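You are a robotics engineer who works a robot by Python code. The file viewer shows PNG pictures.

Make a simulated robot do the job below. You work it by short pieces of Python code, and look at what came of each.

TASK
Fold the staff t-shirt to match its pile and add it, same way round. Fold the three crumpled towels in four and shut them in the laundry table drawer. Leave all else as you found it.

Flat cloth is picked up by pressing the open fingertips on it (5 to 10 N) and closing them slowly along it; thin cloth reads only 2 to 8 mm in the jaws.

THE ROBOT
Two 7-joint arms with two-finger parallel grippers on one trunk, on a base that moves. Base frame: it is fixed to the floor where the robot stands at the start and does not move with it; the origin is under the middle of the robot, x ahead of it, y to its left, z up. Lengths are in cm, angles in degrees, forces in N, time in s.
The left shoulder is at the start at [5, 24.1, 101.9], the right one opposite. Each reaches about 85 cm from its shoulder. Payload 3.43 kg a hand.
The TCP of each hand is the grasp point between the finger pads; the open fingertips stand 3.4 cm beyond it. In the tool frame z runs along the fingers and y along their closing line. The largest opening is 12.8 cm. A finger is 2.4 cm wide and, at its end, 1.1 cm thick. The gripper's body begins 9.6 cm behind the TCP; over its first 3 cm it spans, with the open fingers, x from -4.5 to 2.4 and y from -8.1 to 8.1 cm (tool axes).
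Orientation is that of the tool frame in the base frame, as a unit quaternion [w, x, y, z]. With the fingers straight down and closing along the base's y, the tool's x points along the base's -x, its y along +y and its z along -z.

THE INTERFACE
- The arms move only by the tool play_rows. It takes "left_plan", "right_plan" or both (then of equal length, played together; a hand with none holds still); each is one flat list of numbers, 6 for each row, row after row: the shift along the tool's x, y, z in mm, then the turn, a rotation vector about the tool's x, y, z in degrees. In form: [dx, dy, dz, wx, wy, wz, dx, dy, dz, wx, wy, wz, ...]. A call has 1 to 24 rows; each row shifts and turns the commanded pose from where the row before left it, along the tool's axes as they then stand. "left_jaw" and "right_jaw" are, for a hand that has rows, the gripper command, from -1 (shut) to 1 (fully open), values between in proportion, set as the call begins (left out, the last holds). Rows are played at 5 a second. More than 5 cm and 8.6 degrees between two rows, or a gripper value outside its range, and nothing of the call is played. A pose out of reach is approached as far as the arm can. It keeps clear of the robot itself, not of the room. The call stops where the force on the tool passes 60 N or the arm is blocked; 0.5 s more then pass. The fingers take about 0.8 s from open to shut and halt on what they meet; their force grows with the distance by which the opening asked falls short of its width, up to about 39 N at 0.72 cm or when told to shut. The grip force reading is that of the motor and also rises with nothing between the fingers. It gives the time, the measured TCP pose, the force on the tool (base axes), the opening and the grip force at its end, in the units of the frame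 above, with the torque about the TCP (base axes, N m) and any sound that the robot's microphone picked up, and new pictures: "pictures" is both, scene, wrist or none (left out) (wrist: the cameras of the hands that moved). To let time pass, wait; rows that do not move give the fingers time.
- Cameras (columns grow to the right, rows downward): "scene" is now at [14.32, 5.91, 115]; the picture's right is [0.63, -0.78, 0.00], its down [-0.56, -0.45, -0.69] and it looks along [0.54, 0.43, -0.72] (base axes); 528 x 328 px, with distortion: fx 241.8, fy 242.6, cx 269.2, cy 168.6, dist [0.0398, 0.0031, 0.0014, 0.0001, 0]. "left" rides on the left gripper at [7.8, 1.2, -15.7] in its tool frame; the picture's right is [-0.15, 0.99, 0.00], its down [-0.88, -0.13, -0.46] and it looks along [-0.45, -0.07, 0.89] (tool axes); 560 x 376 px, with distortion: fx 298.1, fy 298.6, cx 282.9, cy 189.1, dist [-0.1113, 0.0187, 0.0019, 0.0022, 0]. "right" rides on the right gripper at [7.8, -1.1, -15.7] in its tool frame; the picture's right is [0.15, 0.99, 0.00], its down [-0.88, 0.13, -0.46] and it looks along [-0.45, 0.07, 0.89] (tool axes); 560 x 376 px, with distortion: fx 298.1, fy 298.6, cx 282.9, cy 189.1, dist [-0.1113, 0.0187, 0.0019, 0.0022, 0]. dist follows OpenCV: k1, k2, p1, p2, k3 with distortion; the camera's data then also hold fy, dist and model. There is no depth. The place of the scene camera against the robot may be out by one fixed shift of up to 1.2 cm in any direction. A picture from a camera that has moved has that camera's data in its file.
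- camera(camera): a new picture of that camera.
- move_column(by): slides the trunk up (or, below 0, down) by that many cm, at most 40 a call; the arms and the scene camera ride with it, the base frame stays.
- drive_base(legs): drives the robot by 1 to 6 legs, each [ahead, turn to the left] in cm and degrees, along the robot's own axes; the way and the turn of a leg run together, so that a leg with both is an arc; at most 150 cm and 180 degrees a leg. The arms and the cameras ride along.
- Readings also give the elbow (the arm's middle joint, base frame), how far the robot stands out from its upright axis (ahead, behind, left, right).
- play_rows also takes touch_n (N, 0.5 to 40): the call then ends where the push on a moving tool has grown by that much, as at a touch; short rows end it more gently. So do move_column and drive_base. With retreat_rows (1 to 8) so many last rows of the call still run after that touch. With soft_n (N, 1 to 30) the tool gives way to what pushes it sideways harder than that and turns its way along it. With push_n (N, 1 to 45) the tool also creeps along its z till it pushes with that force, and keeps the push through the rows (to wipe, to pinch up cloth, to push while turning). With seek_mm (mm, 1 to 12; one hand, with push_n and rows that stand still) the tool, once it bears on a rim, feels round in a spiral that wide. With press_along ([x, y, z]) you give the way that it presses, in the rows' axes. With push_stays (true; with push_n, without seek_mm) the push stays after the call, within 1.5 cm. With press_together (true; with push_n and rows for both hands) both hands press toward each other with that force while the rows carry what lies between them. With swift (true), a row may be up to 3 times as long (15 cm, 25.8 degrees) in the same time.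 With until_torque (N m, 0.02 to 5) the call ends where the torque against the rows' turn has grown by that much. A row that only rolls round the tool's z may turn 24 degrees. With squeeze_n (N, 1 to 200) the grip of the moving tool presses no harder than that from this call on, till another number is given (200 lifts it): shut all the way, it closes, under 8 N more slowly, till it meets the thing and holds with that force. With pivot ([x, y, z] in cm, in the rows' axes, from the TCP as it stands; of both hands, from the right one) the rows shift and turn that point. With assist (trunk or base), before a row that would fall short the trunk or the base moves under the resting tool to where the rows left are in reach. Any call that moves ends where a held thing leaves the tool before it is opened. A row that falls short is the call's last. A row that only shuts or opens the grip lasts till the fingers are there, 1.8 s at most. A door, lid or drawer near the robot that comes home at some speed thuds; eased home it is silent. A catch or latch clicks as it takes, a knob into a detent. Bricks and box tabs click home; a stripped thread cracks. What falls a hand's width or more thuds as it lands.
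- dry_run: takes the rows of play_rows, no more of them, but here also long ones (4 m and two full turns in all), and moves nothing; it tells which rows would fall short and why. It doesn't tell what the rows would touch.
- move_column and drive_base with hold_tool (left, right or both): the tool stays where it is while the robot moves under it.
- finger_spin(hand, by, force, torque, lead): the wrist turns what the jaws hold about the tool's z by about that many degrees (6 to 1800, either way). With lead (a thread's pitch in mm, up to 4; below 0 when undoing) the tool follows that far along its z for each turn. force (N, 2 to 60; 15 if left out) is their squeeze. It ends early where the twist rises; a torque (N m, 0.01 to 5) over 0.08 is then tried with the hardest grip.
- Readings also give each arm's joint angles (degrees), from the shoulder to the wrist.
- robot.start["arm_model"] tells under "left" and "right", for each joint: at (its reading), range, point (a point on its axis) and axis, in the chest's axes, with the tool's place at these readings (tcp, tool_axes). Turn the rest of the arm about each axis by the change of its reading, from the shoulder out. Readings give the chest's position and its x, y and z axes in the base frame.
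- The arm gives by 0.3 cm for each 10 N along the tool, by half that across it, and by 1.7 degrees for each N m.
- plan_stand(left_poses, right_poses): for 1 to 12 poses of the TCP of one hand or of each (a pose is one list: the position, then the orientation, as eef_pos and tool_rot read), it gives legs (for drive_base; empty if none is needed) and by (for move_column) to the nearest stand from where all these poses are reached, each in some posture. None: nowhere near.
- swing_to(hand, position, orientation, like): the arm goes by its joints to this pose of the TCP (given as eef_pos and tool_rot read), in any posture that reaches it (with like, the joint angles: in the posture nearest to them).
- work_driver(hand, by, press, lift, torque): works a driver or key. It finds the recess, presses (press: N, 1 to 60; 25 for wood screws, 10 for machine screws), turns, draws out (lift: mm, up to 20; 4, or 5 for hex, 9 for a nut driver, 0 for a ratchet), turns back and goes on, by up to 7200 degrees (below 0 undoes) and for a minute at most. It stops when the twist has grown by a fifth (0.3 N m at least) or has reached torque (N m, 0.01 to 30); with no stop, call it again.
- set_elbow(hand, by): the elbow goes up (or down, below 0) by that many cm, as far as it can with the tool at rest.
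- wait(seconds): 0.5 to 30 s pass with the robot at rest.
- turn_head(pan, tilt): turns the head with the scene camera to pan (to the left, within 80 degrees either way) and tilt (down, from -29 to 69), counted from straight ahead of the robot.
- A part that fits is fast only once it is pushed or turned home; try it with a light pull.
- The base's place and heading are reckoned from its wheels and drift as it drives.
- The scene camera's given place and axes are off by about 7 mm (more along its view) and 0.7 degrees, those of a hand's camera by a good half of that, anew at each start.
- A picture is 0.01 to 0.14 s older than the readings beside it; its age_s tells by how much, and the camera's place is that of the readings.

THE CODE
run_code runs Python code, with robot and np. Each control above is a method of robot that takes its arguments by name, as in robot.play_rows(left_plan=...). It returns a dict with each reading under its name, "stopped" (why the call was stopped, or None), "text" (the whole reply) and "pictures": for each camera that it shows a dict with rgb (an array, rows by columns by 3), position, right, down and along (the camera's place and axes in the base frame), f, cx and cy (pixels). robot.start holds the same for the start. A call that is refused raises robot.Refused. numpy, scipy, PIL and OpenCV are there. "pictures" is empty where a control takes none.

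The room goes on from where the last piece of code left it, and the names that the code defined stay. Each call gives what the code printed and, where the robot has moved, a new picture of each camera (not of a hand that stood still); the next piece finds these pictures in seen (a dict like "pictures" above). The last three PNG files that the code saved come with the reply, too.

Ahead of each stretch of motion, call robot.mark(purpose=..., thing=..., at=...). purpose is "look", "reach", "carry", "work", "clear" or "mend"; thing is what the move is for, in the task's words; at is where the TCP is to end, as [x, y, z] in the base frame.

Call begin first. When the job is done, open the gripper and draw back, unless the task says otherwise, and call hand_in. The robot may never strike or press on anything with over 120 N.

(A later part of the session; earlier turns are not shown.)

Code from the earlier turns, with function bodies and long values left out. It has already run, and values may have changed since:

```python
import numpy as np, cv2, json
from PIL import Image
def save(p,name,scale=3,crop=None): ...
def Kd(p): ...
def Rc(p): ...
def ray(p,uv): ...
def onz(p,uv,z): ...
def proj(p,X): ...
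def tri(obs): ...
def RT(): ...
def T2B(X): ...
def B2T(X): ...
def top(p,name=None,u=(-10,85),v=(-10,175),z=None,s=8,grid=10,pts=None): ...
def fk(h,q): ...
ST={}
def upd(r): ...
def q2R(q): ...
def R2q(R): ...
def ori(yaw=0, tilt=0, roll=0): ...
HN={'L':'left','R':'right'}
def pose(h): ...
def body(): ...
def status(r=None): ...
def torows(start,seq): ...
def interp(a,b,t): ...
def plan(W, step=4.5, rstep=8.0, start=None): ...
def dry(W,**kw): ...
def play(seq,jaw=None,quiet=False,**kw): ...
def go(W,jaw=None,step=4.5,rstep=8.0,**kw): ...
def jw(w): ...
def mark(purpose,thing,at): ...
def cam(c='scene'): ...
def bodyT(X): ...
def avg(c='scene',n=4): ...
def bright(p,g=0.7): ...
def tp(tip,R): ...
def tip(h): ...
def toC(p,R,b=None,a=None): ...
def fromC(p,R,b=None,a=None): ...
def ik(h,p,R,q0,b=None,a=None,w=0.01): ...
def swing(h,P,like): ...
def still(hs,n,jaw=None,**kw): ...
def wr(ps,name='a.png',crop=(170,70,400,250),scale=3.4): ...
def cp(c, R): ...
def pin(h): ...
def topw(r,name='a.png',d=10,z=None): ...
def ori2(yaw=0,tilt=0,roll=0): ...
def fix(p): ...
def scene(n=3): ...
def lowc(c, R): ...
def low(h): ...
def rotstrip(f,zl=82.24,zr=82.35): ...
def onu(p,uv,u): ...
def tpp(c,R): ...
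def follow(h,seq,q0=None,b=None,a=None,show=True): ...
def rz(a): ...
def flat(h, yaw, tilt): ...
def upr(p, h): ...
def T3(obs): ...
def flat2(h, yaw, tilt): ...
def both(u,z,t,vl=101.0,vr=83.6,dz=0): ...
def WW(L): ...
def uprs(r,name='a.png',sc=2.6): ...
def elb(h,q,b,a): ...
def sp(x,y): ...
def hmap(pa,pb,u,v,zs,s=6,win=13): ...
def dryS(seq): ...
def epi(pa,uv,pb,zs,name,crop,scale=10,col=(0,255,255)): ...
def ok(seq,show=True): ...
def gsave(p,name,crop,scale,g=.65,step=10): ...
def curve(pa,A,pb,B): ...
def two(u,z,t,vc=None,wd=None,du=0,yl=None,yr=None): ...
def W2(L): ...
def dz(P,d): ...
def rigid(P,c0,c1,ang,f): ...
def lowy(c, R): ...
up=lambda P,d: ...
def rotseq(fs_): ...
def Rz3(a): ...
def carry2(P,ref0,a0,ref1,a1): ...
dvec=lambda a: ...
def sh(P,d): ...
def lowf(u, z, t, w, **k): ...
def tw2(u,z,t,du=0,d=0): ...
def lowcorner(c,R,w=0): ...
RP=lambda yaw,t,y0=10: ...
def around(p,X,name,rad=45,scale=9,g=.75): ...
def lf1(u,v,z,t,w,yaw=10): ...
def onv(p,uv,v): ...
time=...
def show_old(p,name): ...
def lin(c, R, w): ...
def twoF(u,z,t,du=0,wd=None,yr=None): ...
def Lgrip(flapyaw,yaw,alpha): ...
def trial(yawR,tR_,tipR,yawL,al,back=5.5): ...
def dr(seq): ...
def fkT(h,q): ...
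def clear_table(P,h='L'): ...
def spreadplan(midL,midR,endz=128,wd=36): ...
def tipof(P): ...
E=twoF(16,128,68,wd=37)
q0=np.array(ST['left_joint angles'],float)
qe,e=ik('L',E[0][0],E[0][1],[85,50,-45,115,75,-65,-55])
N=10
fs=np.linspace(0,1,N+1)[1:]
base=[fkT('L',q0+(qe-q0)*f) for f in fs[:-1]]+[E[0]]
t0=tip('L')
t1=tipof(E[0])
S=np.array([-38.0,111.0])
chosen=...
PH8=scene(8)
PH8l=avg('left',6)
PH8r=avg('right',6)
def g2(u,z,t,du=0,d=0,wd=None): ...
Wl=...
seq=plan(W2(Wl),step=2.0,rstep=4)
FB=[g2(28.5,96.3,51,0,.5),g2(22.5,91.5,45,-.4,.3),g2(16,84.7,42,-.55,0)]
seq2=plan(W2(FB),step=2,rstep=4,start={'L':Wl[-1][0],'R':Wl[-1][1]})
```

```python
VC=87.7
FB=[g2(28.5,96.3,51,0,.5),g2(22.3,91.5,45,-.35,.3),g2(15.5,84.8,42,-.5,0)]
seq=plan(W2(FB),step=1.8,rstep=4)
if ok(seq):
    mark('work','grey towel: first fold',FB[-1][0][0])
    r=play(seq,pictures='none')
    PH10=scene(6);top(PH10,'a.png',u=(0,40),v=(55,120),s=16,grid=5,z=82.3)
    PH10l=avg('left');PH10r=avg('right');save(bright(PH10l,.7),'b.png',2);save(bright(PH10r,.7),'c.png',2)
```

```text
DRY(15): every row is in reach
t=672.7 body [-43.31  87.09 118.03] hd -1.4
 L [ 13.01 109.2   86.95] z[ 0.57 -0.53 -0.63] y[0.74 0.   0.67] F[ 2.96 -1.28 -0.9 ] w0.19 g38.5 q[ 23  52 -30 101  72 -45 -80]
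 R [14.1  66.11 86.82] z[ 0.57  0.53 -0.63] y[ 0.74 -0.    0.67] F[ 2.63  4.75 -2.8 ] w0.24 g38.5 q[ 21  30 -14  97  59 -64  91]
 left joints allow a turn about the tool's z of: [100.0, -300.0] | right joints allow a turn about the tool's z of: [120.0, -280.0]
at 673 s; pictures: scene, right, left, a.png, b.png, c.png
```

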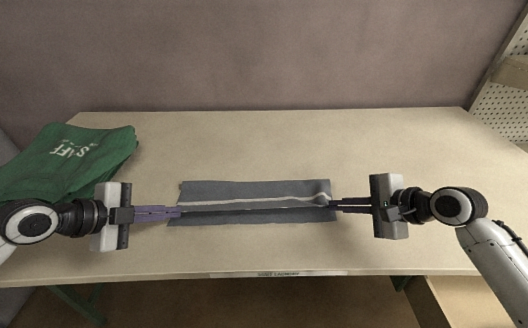

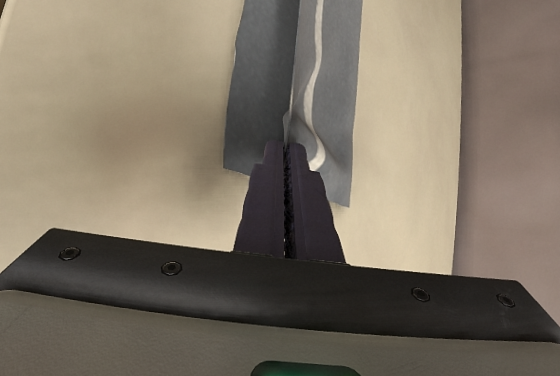

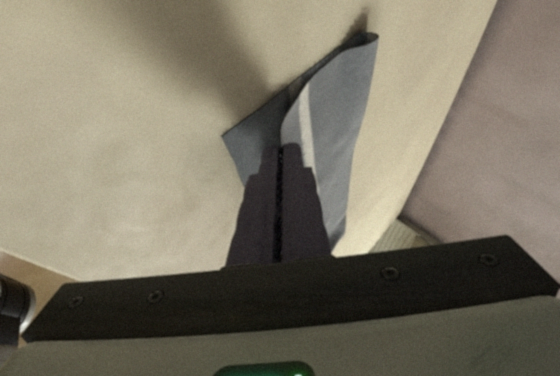

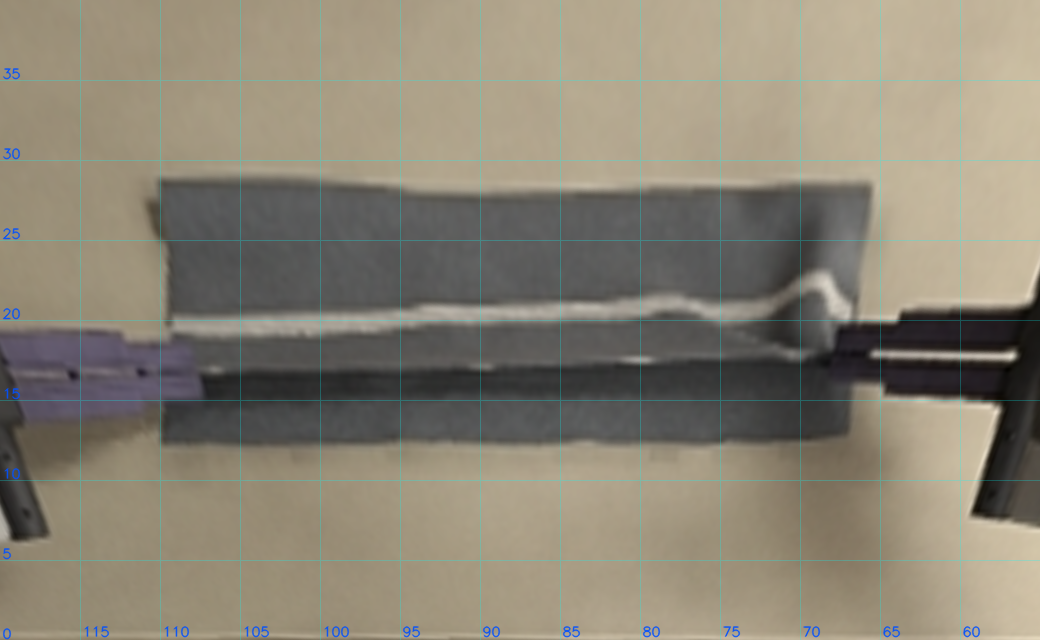

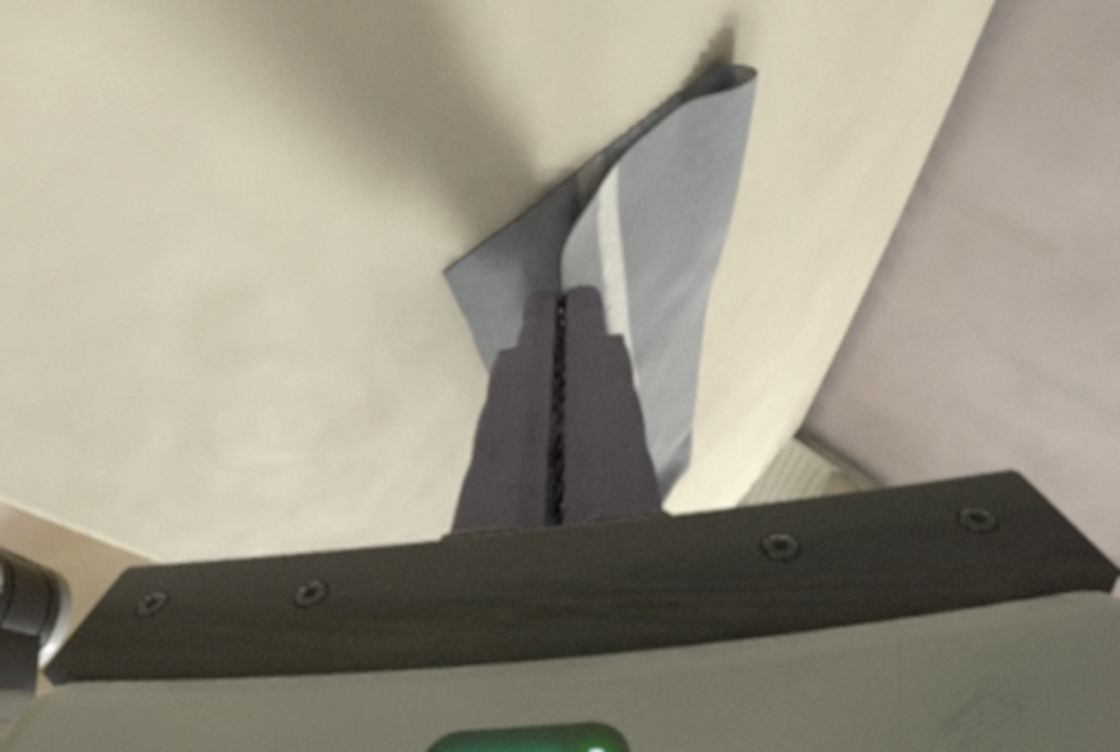

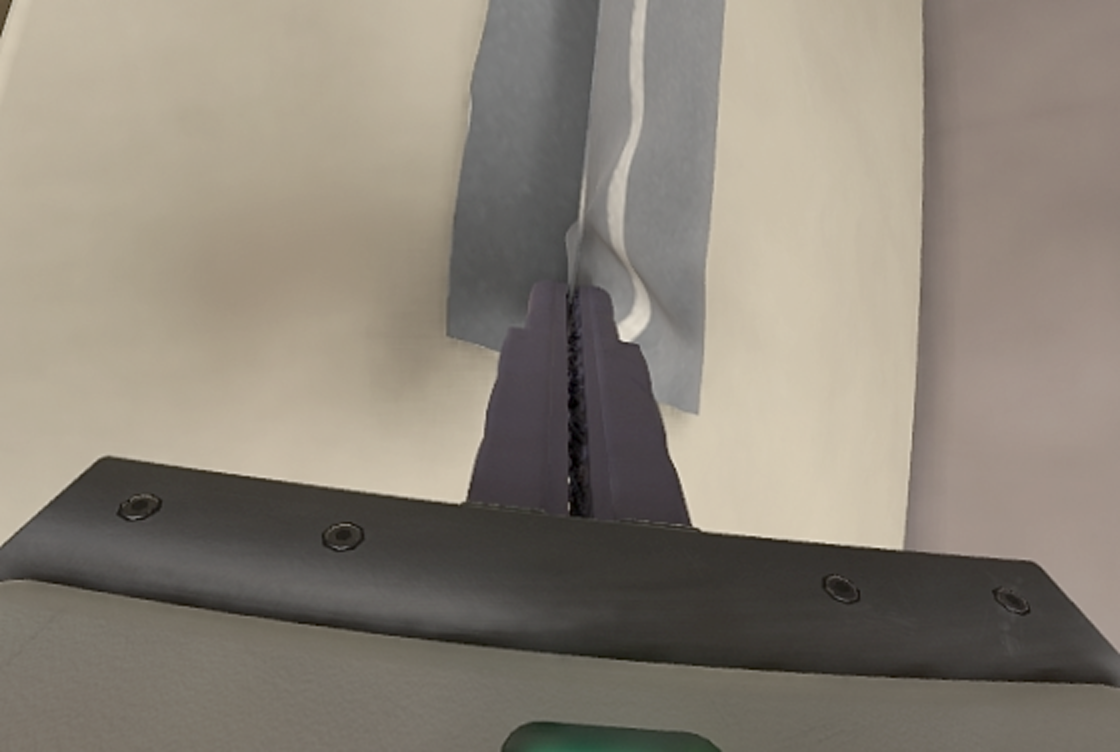

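```python
import linecache
srcs=[(k,v) for k,v in linecache.cache.items() if isinstance(v,tuple) and len(v)>2 and isinstance(v[2],list) and any('rigid(' in l for l in v[2])]
print(len(srcs),[k for k,v in srcs])
for k,v in srcs[-3:]:
    print('-----',k);print(''.join(v[2])[:2600])
```

```text
6 ['code107', 'code108', 'code162', 'code163', 'code164', 'code233']
----- code163
f0={h:ST[HN[h]+'_ft_force'][2] for h in 'LR'}
r=go({'L':[sh(pose('L'),[0,0,-.25])],'R':[sh(pose('R'),[0,0,-.2])]},step=.2,pictures='none')
df={h:ST[HN[h]+'_ft_force'][2]-f0[h] for h in 'LR'};print(df)
if min(df.values())>1.5:
    SL2,SR2=pose('L'),pose('R')
    mark('work','swivel yellow towel',rigid(SR2,c0,c1,ANG,1)[0])
    r=play({'L':[rigid(SL2,c0,c1,ANG,f) for f in fs[:8]],'R':[rigid(SR2,c0,c1,ANG,f) for f in fs[:8]]},pictures='none')
    PS36=scene(2);save(bright(PS36,.8),'a.png',4,crop=(110,100,420,300))

----- code164
r=play({'L':[rigid(SL2,c0,c1,ANG,f) for f in fs[8:]],'R':[rigid(SR2,c0,c1,ANG,f) for f in fs[8:]]},pictures='none')
PS36=scene(2);PR36=avg('right',2)
kw=dict(u=(-8,12),v=(73,103),s=24,grid=2,z=82.2)
Image.fromarray(np.hstack([top(bright(p,.8),None,**kw) for p in (PS36,PR36)])).save('a.png')

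----- code233
import linecache
srcs=[(k,v) for k,v in linecache.cache.items() if isinstance(v,tuple) and len(v)>2 and isinstance(v[2],list) and any('rigid(' in l for l in v[2])]
print(len(srcs),[k for k,v in srcs])
for k,v in srcs[-3:]:
    print('-----',k);print(''.join(v[2])[:2600])
at 673 s; pictures: none, as the robot has not moved
```

```python
mark('clear','grey towel',pose('L')[0]+[-3,2.5,4])
r=still('LR',3,jaw=jw(1.6),squeeze_n=200,pictures='none')
Wc={h:[(pose(h)[0]-5*pose(h)[1][:,2]+[0,0,.8],None)] for h in 'LR'}
r=go(Wc,step=2.0,pictures='none')
PH11=scene(4);PH11l=avg('left',3);PH11r=avg('right',3)
top(bright(PH11,.7),'a.png',u=(-3,35),v=(58,118),s=18,grid=5,z=82.3)
Image.fromarray(np.hstack([top(bright(PH11l,.7),None,u=(8,32),v=(100,116),s=30,grid=2,z=82.4),top(bright(PH11r,.7),None,u=(8,32),v=(60,76),s=30,grid=2,z=82.4)])).save('b.png')
```

```text
t=674.0 body [-43.31  87.09 118.02] hd -1.4
 L [ 13.05 109.32  86.97] z[ 0.57 -0.53 -0.63] y[0.74 0.   0.67] F[ 2.63  0.8  -1.2 ] w1.59 g0.1 q[ 23  53 -30 101  72 -45 -80]
 R [14.13 66.08 86.83] z[ 0.57  0.53 -0.63] y[ 0.74 -0.    0.67] F[ 2.51  2.91 -2.7 ] w1.64 g0.0 q[ 21  30 -14  97  59 -64  91]
 left joints allow a turn about the tool's z of: [100.0, -300.0] | right joints allow a turn about the tool's z of: [120.0, -280.0]
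t=675.1 body [-43.31  87.09 118.02] hd -1.4
 L [ 10.24 111.81  90.92] z[ 0.57 -0.53 -0.63] y[0.74 0.   0.67] F[ 1.97 -1.09 -1.1 ] w1.59 g0.1 q[ 19  62 -25 109  78 -45 -78]
 R [11.23 63.42 90.79] z[ 0.57  0.53 -0.63] y[ 0.74 -0.    0.67] F[ 2.    2.96 -3.  ] w1.64 g0.1 q[ 18  36  -9 105  63 -68  94]
 left joints allow a turn about the tool's z of: [90.0, -300.0] | right joints allow a turn about the tool's z of: [120.0, -270.0]
at 675 s; pictures: scene, right, left, a.png, b.png
```

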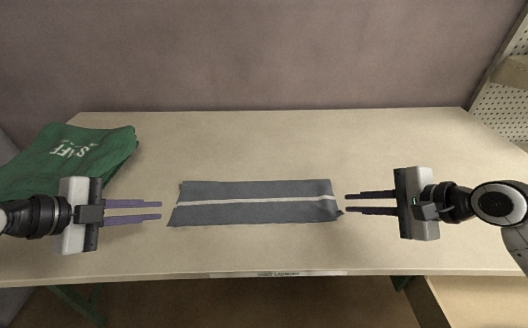

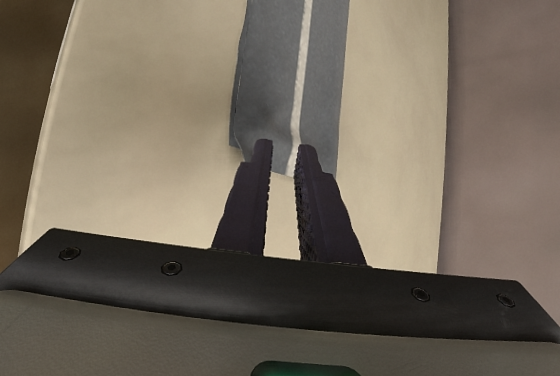

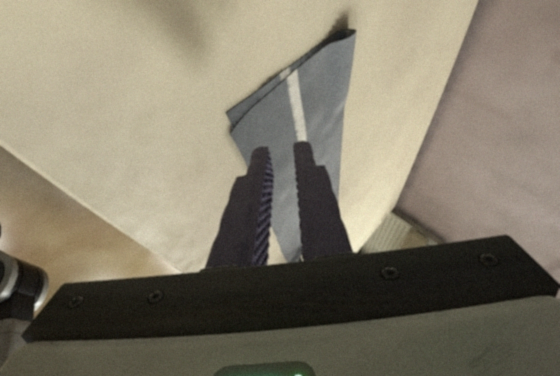

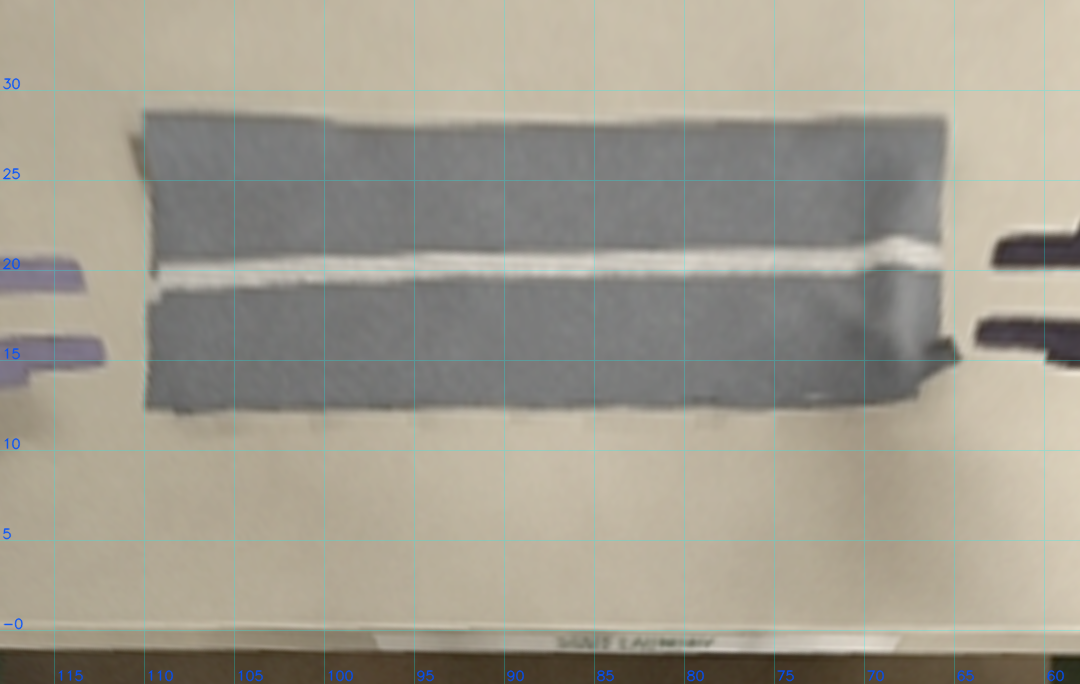

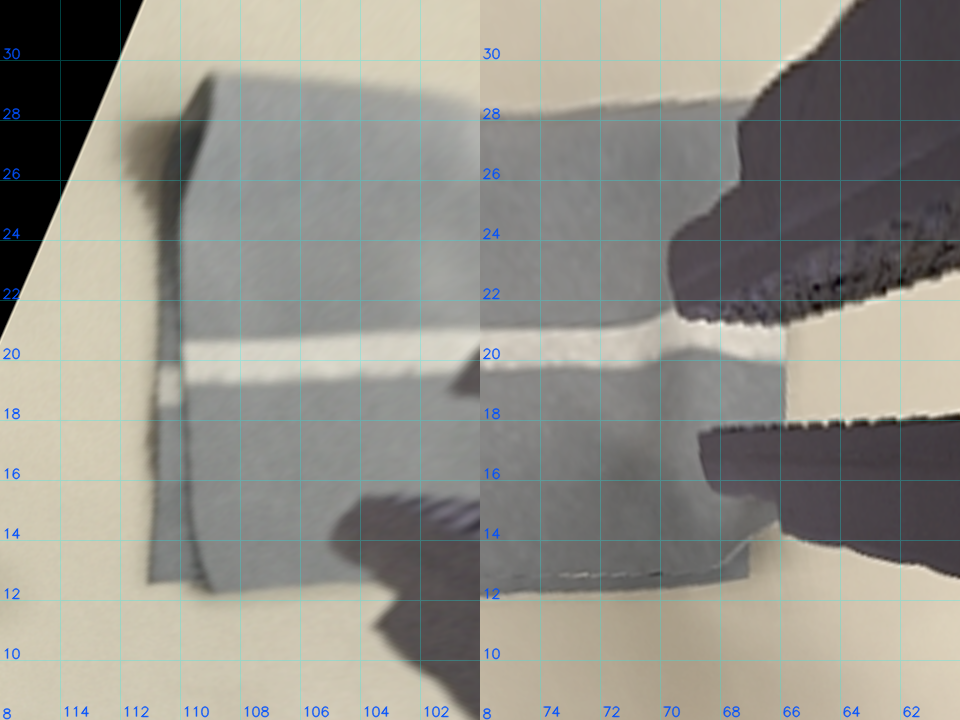

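```python
c0=np.array([20.3,88.0]);c1=np.array([19.1,87.6]);ANG=89.7
def handpts(P,h):
    p,R=P;s=1 if h=='L' else -1
    L=[((7.8,1.2*s,-15.7),3.5),((5,0,-18),3.0),((0,0,-23.6),6),((0,0,-18),5),((0,0,-3),2.5),((0,0,2),2)]+[((-1,y,-12),4) for y in(-5.5,0,5.5)]
    return np.array([p+R@np.array(c) for c,r in L]),np.array([r for c,r in L])
def gap(PL_,PR_):
    a,ra=handpts(PL_,'L');b,rb=handpts(PR_,'R')
    return (np.linalg.norm(a[:,None]-b[None],axis=2)-ra[:,None]-rb[None]).min()
fs=np.linspace(0,1,17)[1:]
for yr in (-55,-48):
    SL=lowc([20.0,101.4,82.28],ori(-90,25));SR=lowc([20.4,74.8,82.25],ori(yr,43))
    app={'L':[(np.array([14,107,93.]),interp(pose('L'),SL,.5)[1]),up(SL,2.0),up(SL,.8)],'R':[(np.array([15,70,95.]),interp(pose('R'),SR,.5)[1]),up(SR,2.0),up(SR,.8)]}
    rot={'L':[rigid(SL,c0,c1,ANG,f) for f in fs],'R':[rigid(SR,c0,c1,ANG,f) for f in fs]}
    sa=plan(app);full={h:sa[h]+rot[h] for h in 'LR'}
    print(yr,'gap',round(min(gap(a,b) for a,b in zip(full['L'],full['R'])),1),'table',round(min(clear_table(P,'R') for P in full['R']),1),round(min(clear_table(P,'L') for P in full['L']),1),len(sa['L']))
    for h in 'LR':
        q,w=follow(h,sa[h],show=False);print(h,q.round(),round(w,2));q,w=follow(h,rot[h],q0=q,show=False);print(h,q.round(),round(w,2))
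    good=ok(full)
    if good: break
gsave(PH11,'a.png',(315,175,360,230),14,g=.55,step=5)
```

```text
-55 gap 8.2 table 6.1 9.5 11
L [ 67.  17. -47.  41.  73. -87. -75.] 0.02
L [  40.    6.  -54.  101.   16. -105.   58.] 0.01
R [ 64.  -8. -68.  46.  12. -98. 100.] 0.01
R [ 69.  -5. -60.  24.  64. -40. -15.] 0.04
DRY(27): every row is in reach
at 675 s; pictures: scene, a.png
```

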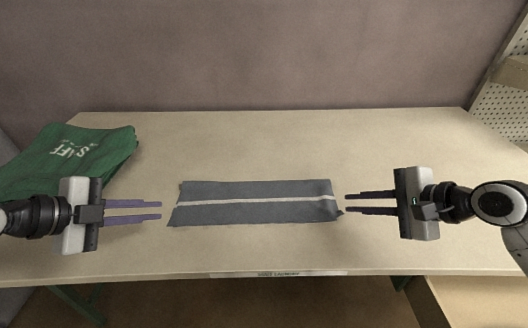

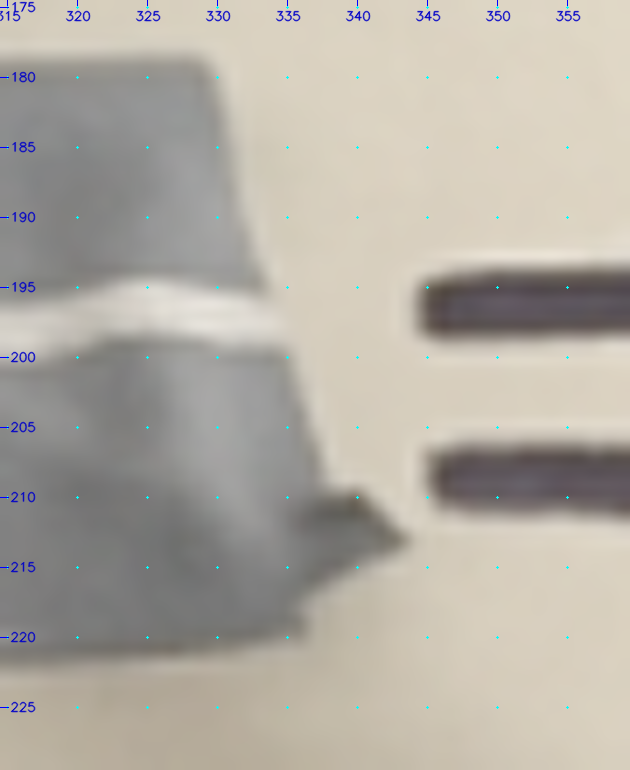

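```python
mark('reach','grey towel',SL[0])
r=play(sa,jaw={'L':jw(5),'R':-1},pictures='none',quiet=True)
r=go({'L':[SL],'R':[SR]},step=.4,pictures='none')
f0={h:ST[HN[h]+'_ft_force'][2] for h in 'LR'}
r=go({'L':[sh(pose('L'),[0,0,-.2])],'R':[sh(pose('R'),[0,0,-.2])]},step=.2,pictures='none')
df={h:round(ST[HN[h]+'_ft_force'][2]-f0[h],1) for h in 'LR'};print(df,low('L'),low('R'))
```

```text
t=678.7 body [-43.31  87.09 118.03] hd -1.4
 L [ 20.01 102.    85.83] z[-0.   -0.43 -0.91] y[ 1. -0. -0.] F[ 0.67 -0.92  0.1 ] w4.99 g0.1 q[ 66  18 -47  42  73 -87 -75]
 R [19.51 76.12 85.47] z[ 0.39 -0.56 -0.73] y[ 0.82  0.57 -0.01] F[-0.61  1.84 -0.4 ] w0.00 g27.8 q[ 63  -8 -68  45  11 -97 100]
 left joints allow a turn about the tool's z of: [90.0, -250.0] | right joints allow a turn about the tool's z of: [80.0, -290.0]
t=679.3 body [-43.31  87.09 118.04] hd -1.4
 L [ 19.99 101.97  85.79] z[ 0.   -0.42 -0.91] y[ 1. -0.  0.] F[ 1.25 -0.36  2.5 ] w4.99 g0.1 q[ 65  18 -47  42  73 -86 -75]
 R [19.51 76.11 85.45] z[ 0.39 -0.56 -0.73] y[ 0.82  0.57 -0.01] F[-1.43  2.6   2.9 ] w0.00 g28.0 q[ 63  -9 -68  45  11 -97 100]
 left joints allow a turn about the tool's z of: [90.0, -250.0] | right joints allow a turn about the tool's z of: [80.0, -290.0]
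{'L': 2.4, 'R': 3.3} [ 20.   101.44  82.29] [20.41 74.79 82.29]
at 679 s; pictures: scene, right, left
```

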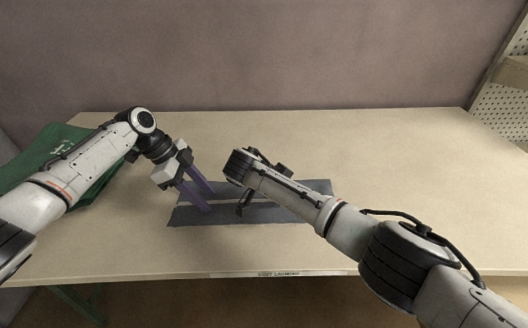

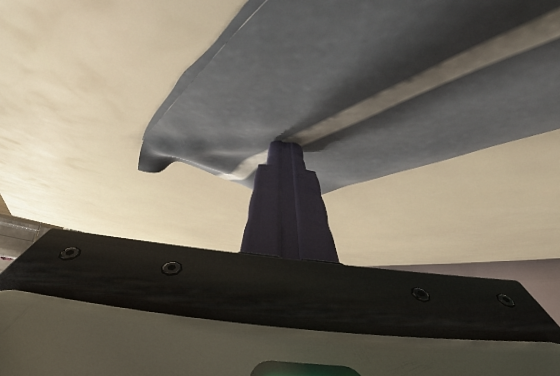

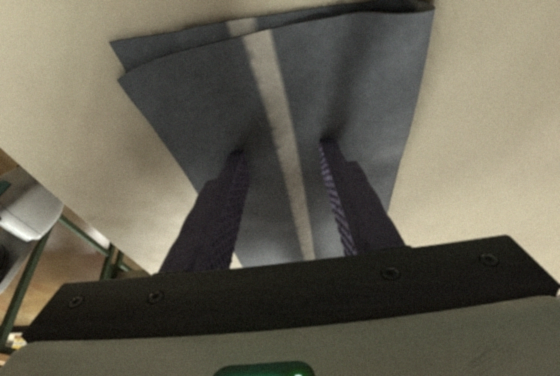

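```python
SL2,SR2=pose('L'),pose('R')
mark('work','swivel grey towel',rigid(SL2,c0,c1,ANG,1)[0])
r=play({'L':[rigid(SL2,c0,c1,ANG,f) for f in fs[:9]],'R':[rigid(SR2,c0,c1,ANG,f) for f in fs[:9]]},pictures='none')
PH12=scene(2);top(bright(PH12,.7),'a.png',u=(-8,47),v=(60,115),s=15,grid=5,z=82.3)
```

```text
t=681.7 body [-43.31  87.09 117.98] hd -1.4
 L [ 8.66 96.37 85.79] z[ 0.33 -0.27 -0.9 ] y[0.64 0.77 0.  ] F[1.83 1.65 1.9 ] w4.99 g0.1 q[ 42  30 -48 104  46 -85  13]
 R [28.25 79.63 85.45] z[ 0.69 -0.05 -0.73] y[0.08 1.   0.  ] F[ 2.17  2.81 -0.5 ] w0.00 g27.8 q[ 65   5 -72  55  24 -61  60]
 left joints allow a turn about the tool's z of: [200.0, -200.0] | right joints allow a turn about the tool's z of: [140.0, -260.0]
at 682 s; pictures: scene, right, left, a.png
```

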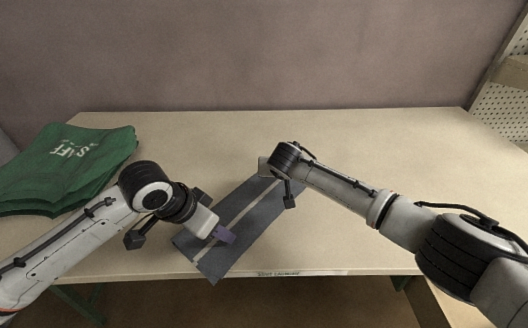

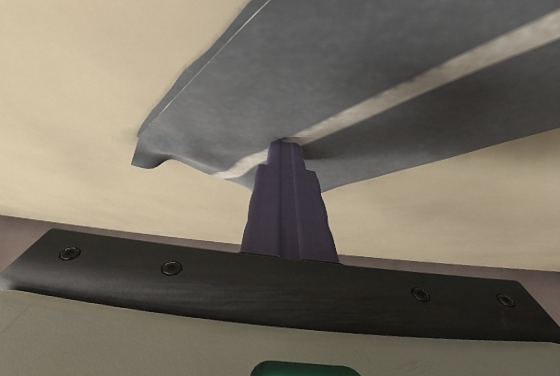

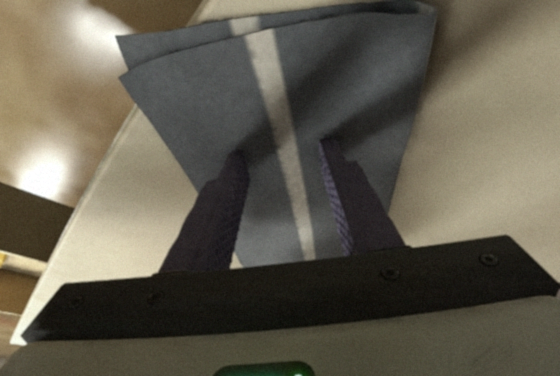

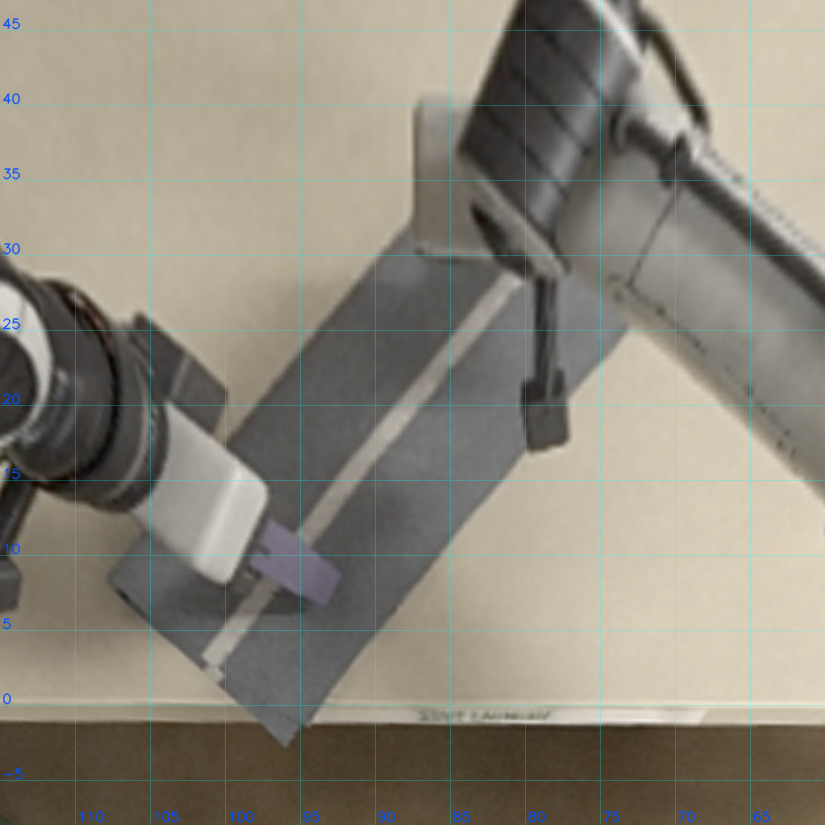

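```python
r=play({'L':[rigid(SL2,c0,c1,ANG,f) for f in fs[9:]],'R':[rigid(SR2,c0,c1,ANG,f) for f in fs[9:]]},pictures='none')
PH13=scene(3);PH13l=avg('left',3)
kw=dict(u=(-8,12),v=(73,103),s=20,grid=2,z=82.2)
Image.fromarray(np.hstack([top(bright(p,.7),None,**kw) for p in (PH13,PH13l)])).save('a.png')
save(bright(PH13l,.7),'b.png',2)
```

```text
t=683.5 body [-43.31  87.09 117.98] hd -1.4
 L [ 5.07 87.38 85.79] z[ 0.42 -0.   -0.91] y[0.01 1.   0.  ] F[2.58 2.79 2.7 ] w4.98 g0.1 q[  41    7  -56  102   17 -105   59]
 R [30.99 86.72 85.44] z[ 0.56  0.39 -0.73] y[-0.57  0.82 -0.01] F[2.39 0.35 0.4 ] w0.00 g28.1 q[ 69  -4 -64  27  65 -40 -13]
 left joints allow a turn about the tool's z of: [280.0, -100.0] | right joints allow a turn about the tool's z of: [190.0, -160.0]
at 684 s; pictures: scene, right, left, a.png, b.png
```

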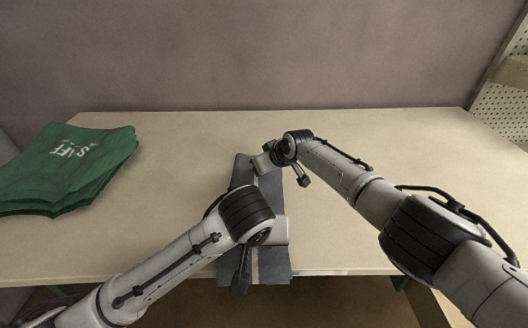

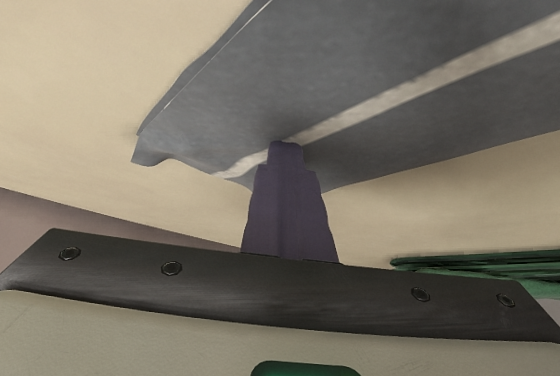

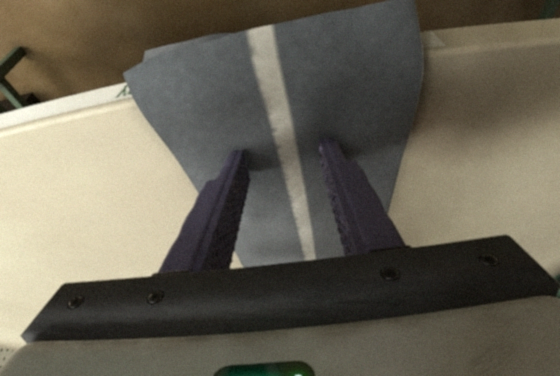

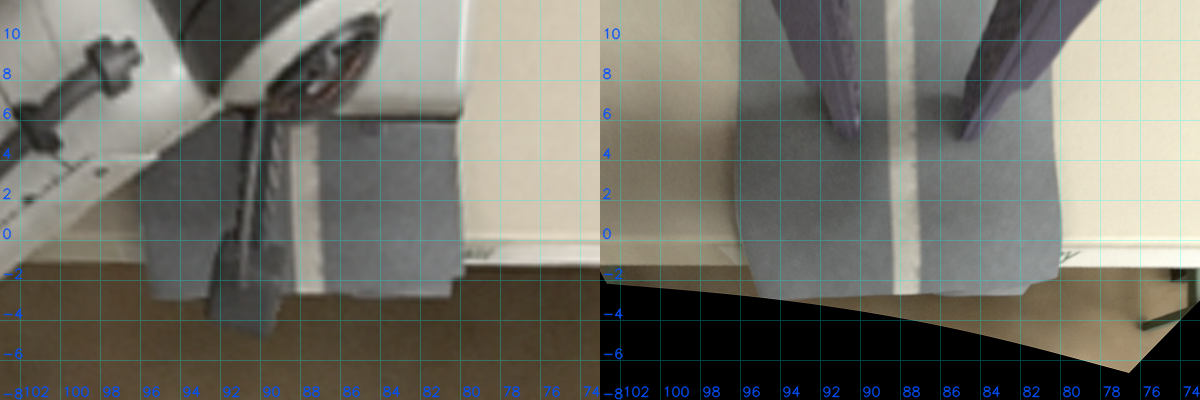

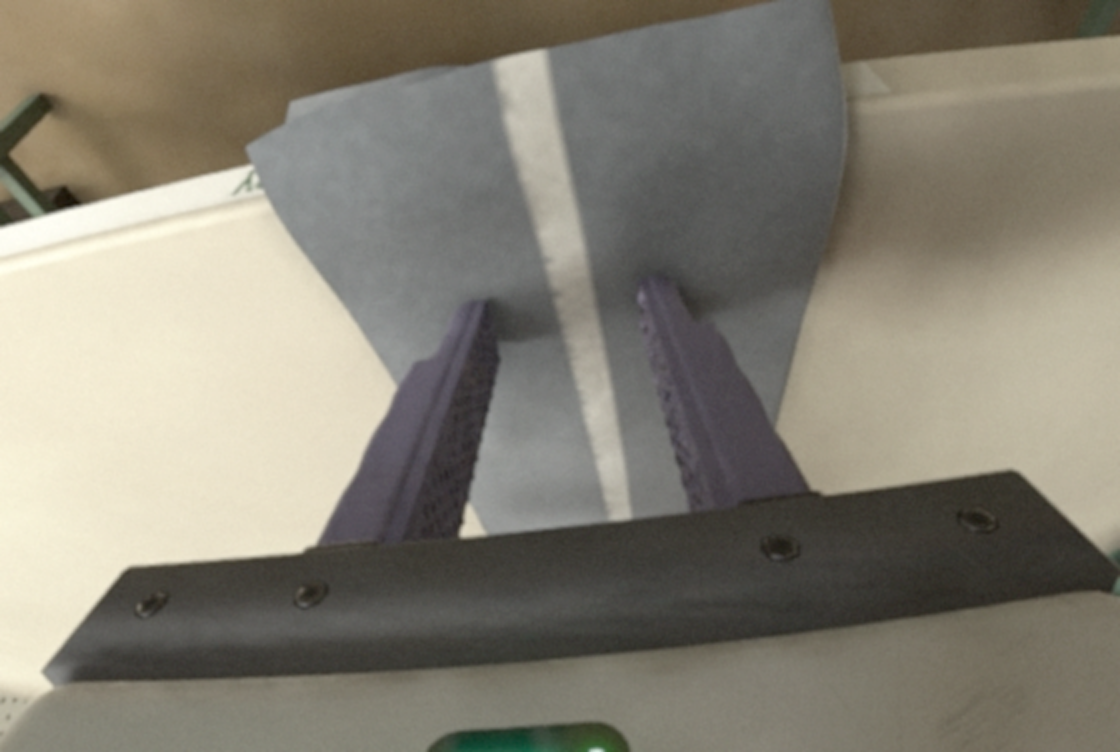

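```python
PLc,PRc=pose('L'),pose('R')
W={'L':[(PLc[0]+[-.5,.5,3.5],None),tp([7,101,90],flat2('L',-30,45))],
   'R':[(PRc[0]+[-.5,-.5,3.5],None),tp([7,75,90],flat2('R',30,52))]}
sq=plan(W)
print('gap',round(min(gap(a,b) for a,b in zip(sq['L'],sq['R'])),1),[round(min(clear_table(P,h) for P in sq[h]),1) for h in 'LR'])
if ok(sq):
    mark('reach','near corners of grey towel',[-4,95,83])
    r=play(sq,jaw={'L':jw(4.4),'R':jw(4.4)},quiet=True,pictures='none')
    r=upd(robot.drive_base(legs=[[-7,0]]));status(r)
    PH14=scene(3)
    top(bright(PH14,.7),'a.png',u=(-8,47),v=(70,105),s=16,grid=5,z=82.3)
    YL_=-18;YR_=18;VC=88.1;WD=12.8;w=4.4
    Wt={'L':[tp([-4.5,99,87],flat2('L',-26,72)),lowf(-4.2,78.5,95,w,wd=15)[0]],'R':[tp([-4.5,77.5,87],flat2('R',26,72)),lowf(-4.2,78.5,95,w,wd=15)[1]]}
    sq=plan(Wt,step=3.5)
    if ok(sq):
        r=play(sq,pictures='none')
        PH15=scene(3);PH15r=avg('right',3);PH15l=avg('left',3)
        gsave(PH15l,'b.png',(200,60,400,260),4.5);gsave(PH15r,'c.png',(190,60,390,260),4.5)
```

```text
gap 8.1 [np.float64(10.8), np.float64(8.0)]
DRY(14): every row is in reach
t=688.2 body [-50.11  87.03 118.03] hd -1.3
 L [ -1.94 102.95  91.94] z[ 0.61 -0.5  -0.62] y[ 0.71 -0.    0.7 ] F[ 2.2  -0.33 -0.8 ] w4.38 g0.1 q[ 48  69 -68 127  44 -37 -31]
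 R [-2.38 73.63 91.64] z[ 0.68  0.5  -0.54] y[-0.62  0.   -0.79] F[ 3.45  4.   -3.9 ] w4.43 g0.0 q[ 57  63 -83 128  21 -36 -15]
DRY(8): every row is in reach
t=690.5 body [-50.14  87.02 118.  ] hd -1.3
 L [-7.64 96.63 80.35] z[ 0.95 -0.31  0.09] y[-0.09 -0.    1.  ] F[ 3.72 -0.46  0.6 ] w4.38 g0.1 q[  -2   34  -60   99 -102  -50   33]
 R [-7.63 79.55 80.39] z[0.95 0.31 0.08] y[ 0.09  0.   -1.  ] F[ 3.19  4.18 -5.8 ] w4.43 g0.1 q[ 13  34 -79  97 -91 -58  29]
 left joints allow a turn about the tool's z of: [240.0, -140.0] | right joints allow a turn about the tool's z of: [140.0, -200.0]
at 691 s; pictures: scene, right, left, a.png, b.png, c.png
```

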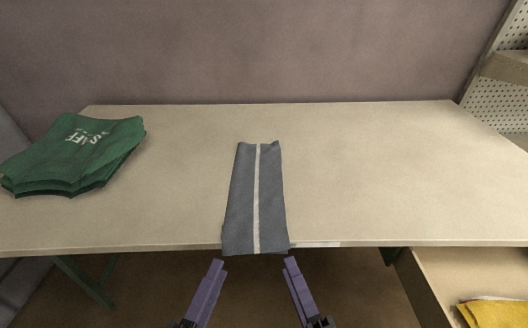

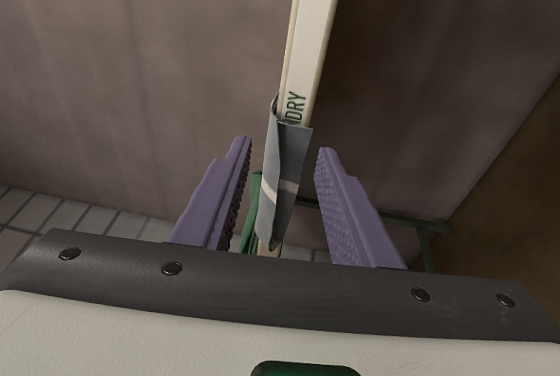

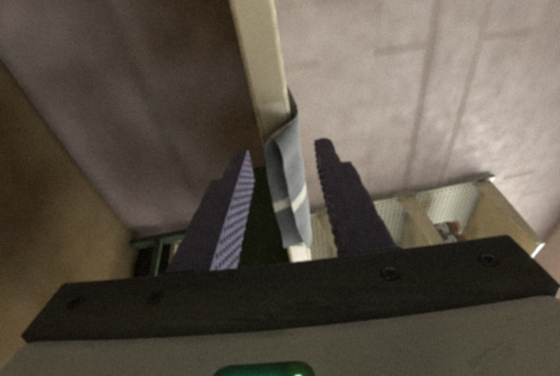

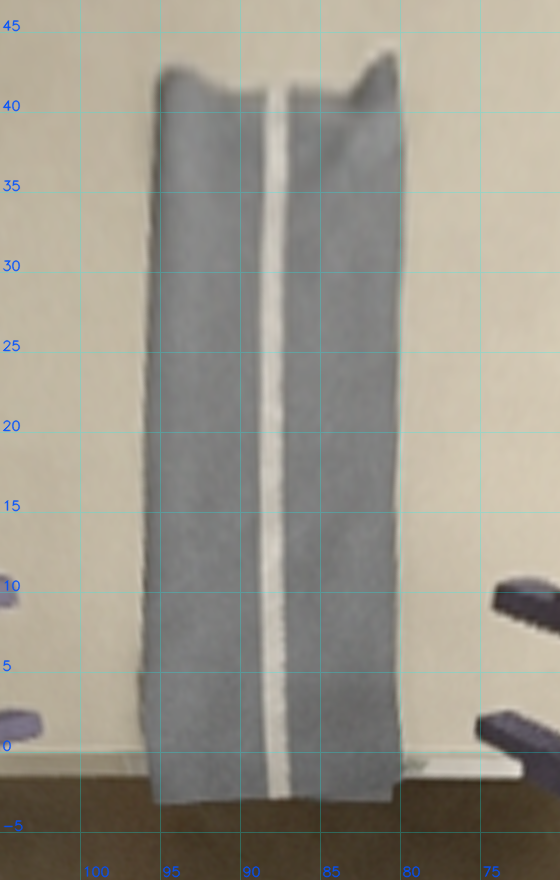

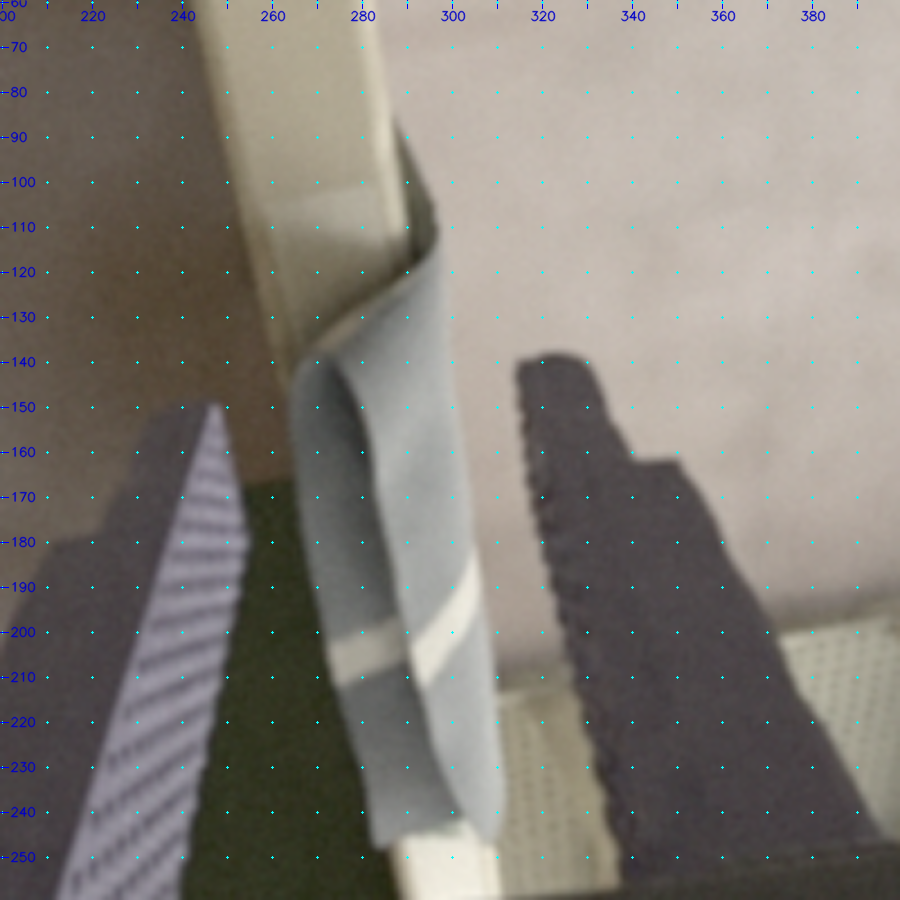

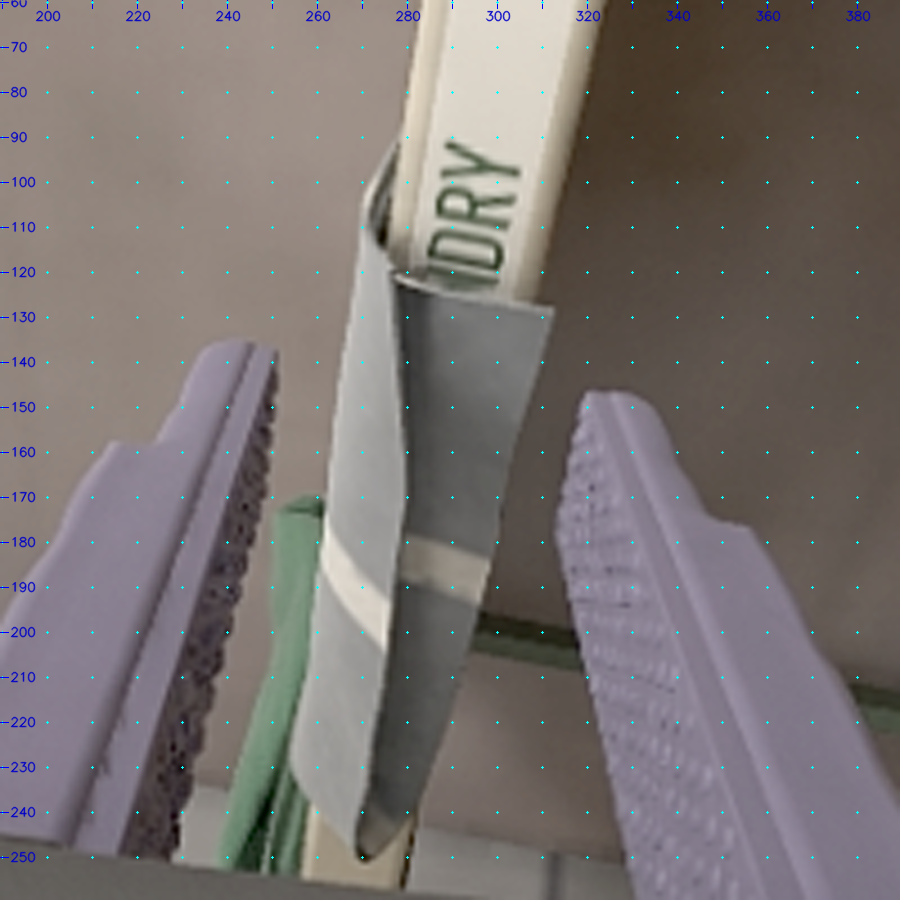

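```python
VC=87.95;WD=12.8
s1=plan(W2([lowf(-0.7,78.5,95,w)]),step=1.3)
s2=plan(W2([lowf(-0.8,79.3,95,w),lowf(-1.5,80.2,95,w),lowf(-1.9,81.3,94,w),lowf(-1.8,82.0,93,w),lowf(-0.62,82.2,92,w)]),step=0.65,start={h:s1[h][-1] for h in 'LR'})
if ok({h:s1[h]+s2[h] for h in 'LR'}):
    r=play(s1,pictures='none',quiet=True)
    r=play(s2,touch_n=9,pictures='none')
    PH16=scene(3);PH16r=avg('right',3);PH16l=avg('left',3)
    gsave(PH16l,'b.png',(200,60,400,260),4.5);gsave(PH16r,'c.png',(190,60,390,260),4.5);gsave(PH16,'a.png',(195,200,315,280),8)
```

```text
DRY(13): every row is in reach
t=694.3 body [-50.14  87.02 118.  ] hd -1.3
 L [-3.93 95.41 84.24] z[ 0.95 -0.31  0.04] y[-0.04  0.    1.  ] F[ 2.07 -1.12 -1.7 ] w4.38 g0.1 q[  0  33 -55 106 -88 -41  20]
 R [-3.95 80.49 84.25] z[0.95 0.3  0.04] y[ 0.04  0.   -1.  ] F[ 3.23  2.5  -4.5 ] w4.43 g0.2 q[ 16  34 -74 103 -79 -52  19]
 left joints allow a turn about the tool's z of: [190.0, -150.0] | right joints allow a turn about the tool's z of: [150.0, -200.0]
at 694 s; pictures: scene, right, left, b.png, c.png, a.png
```

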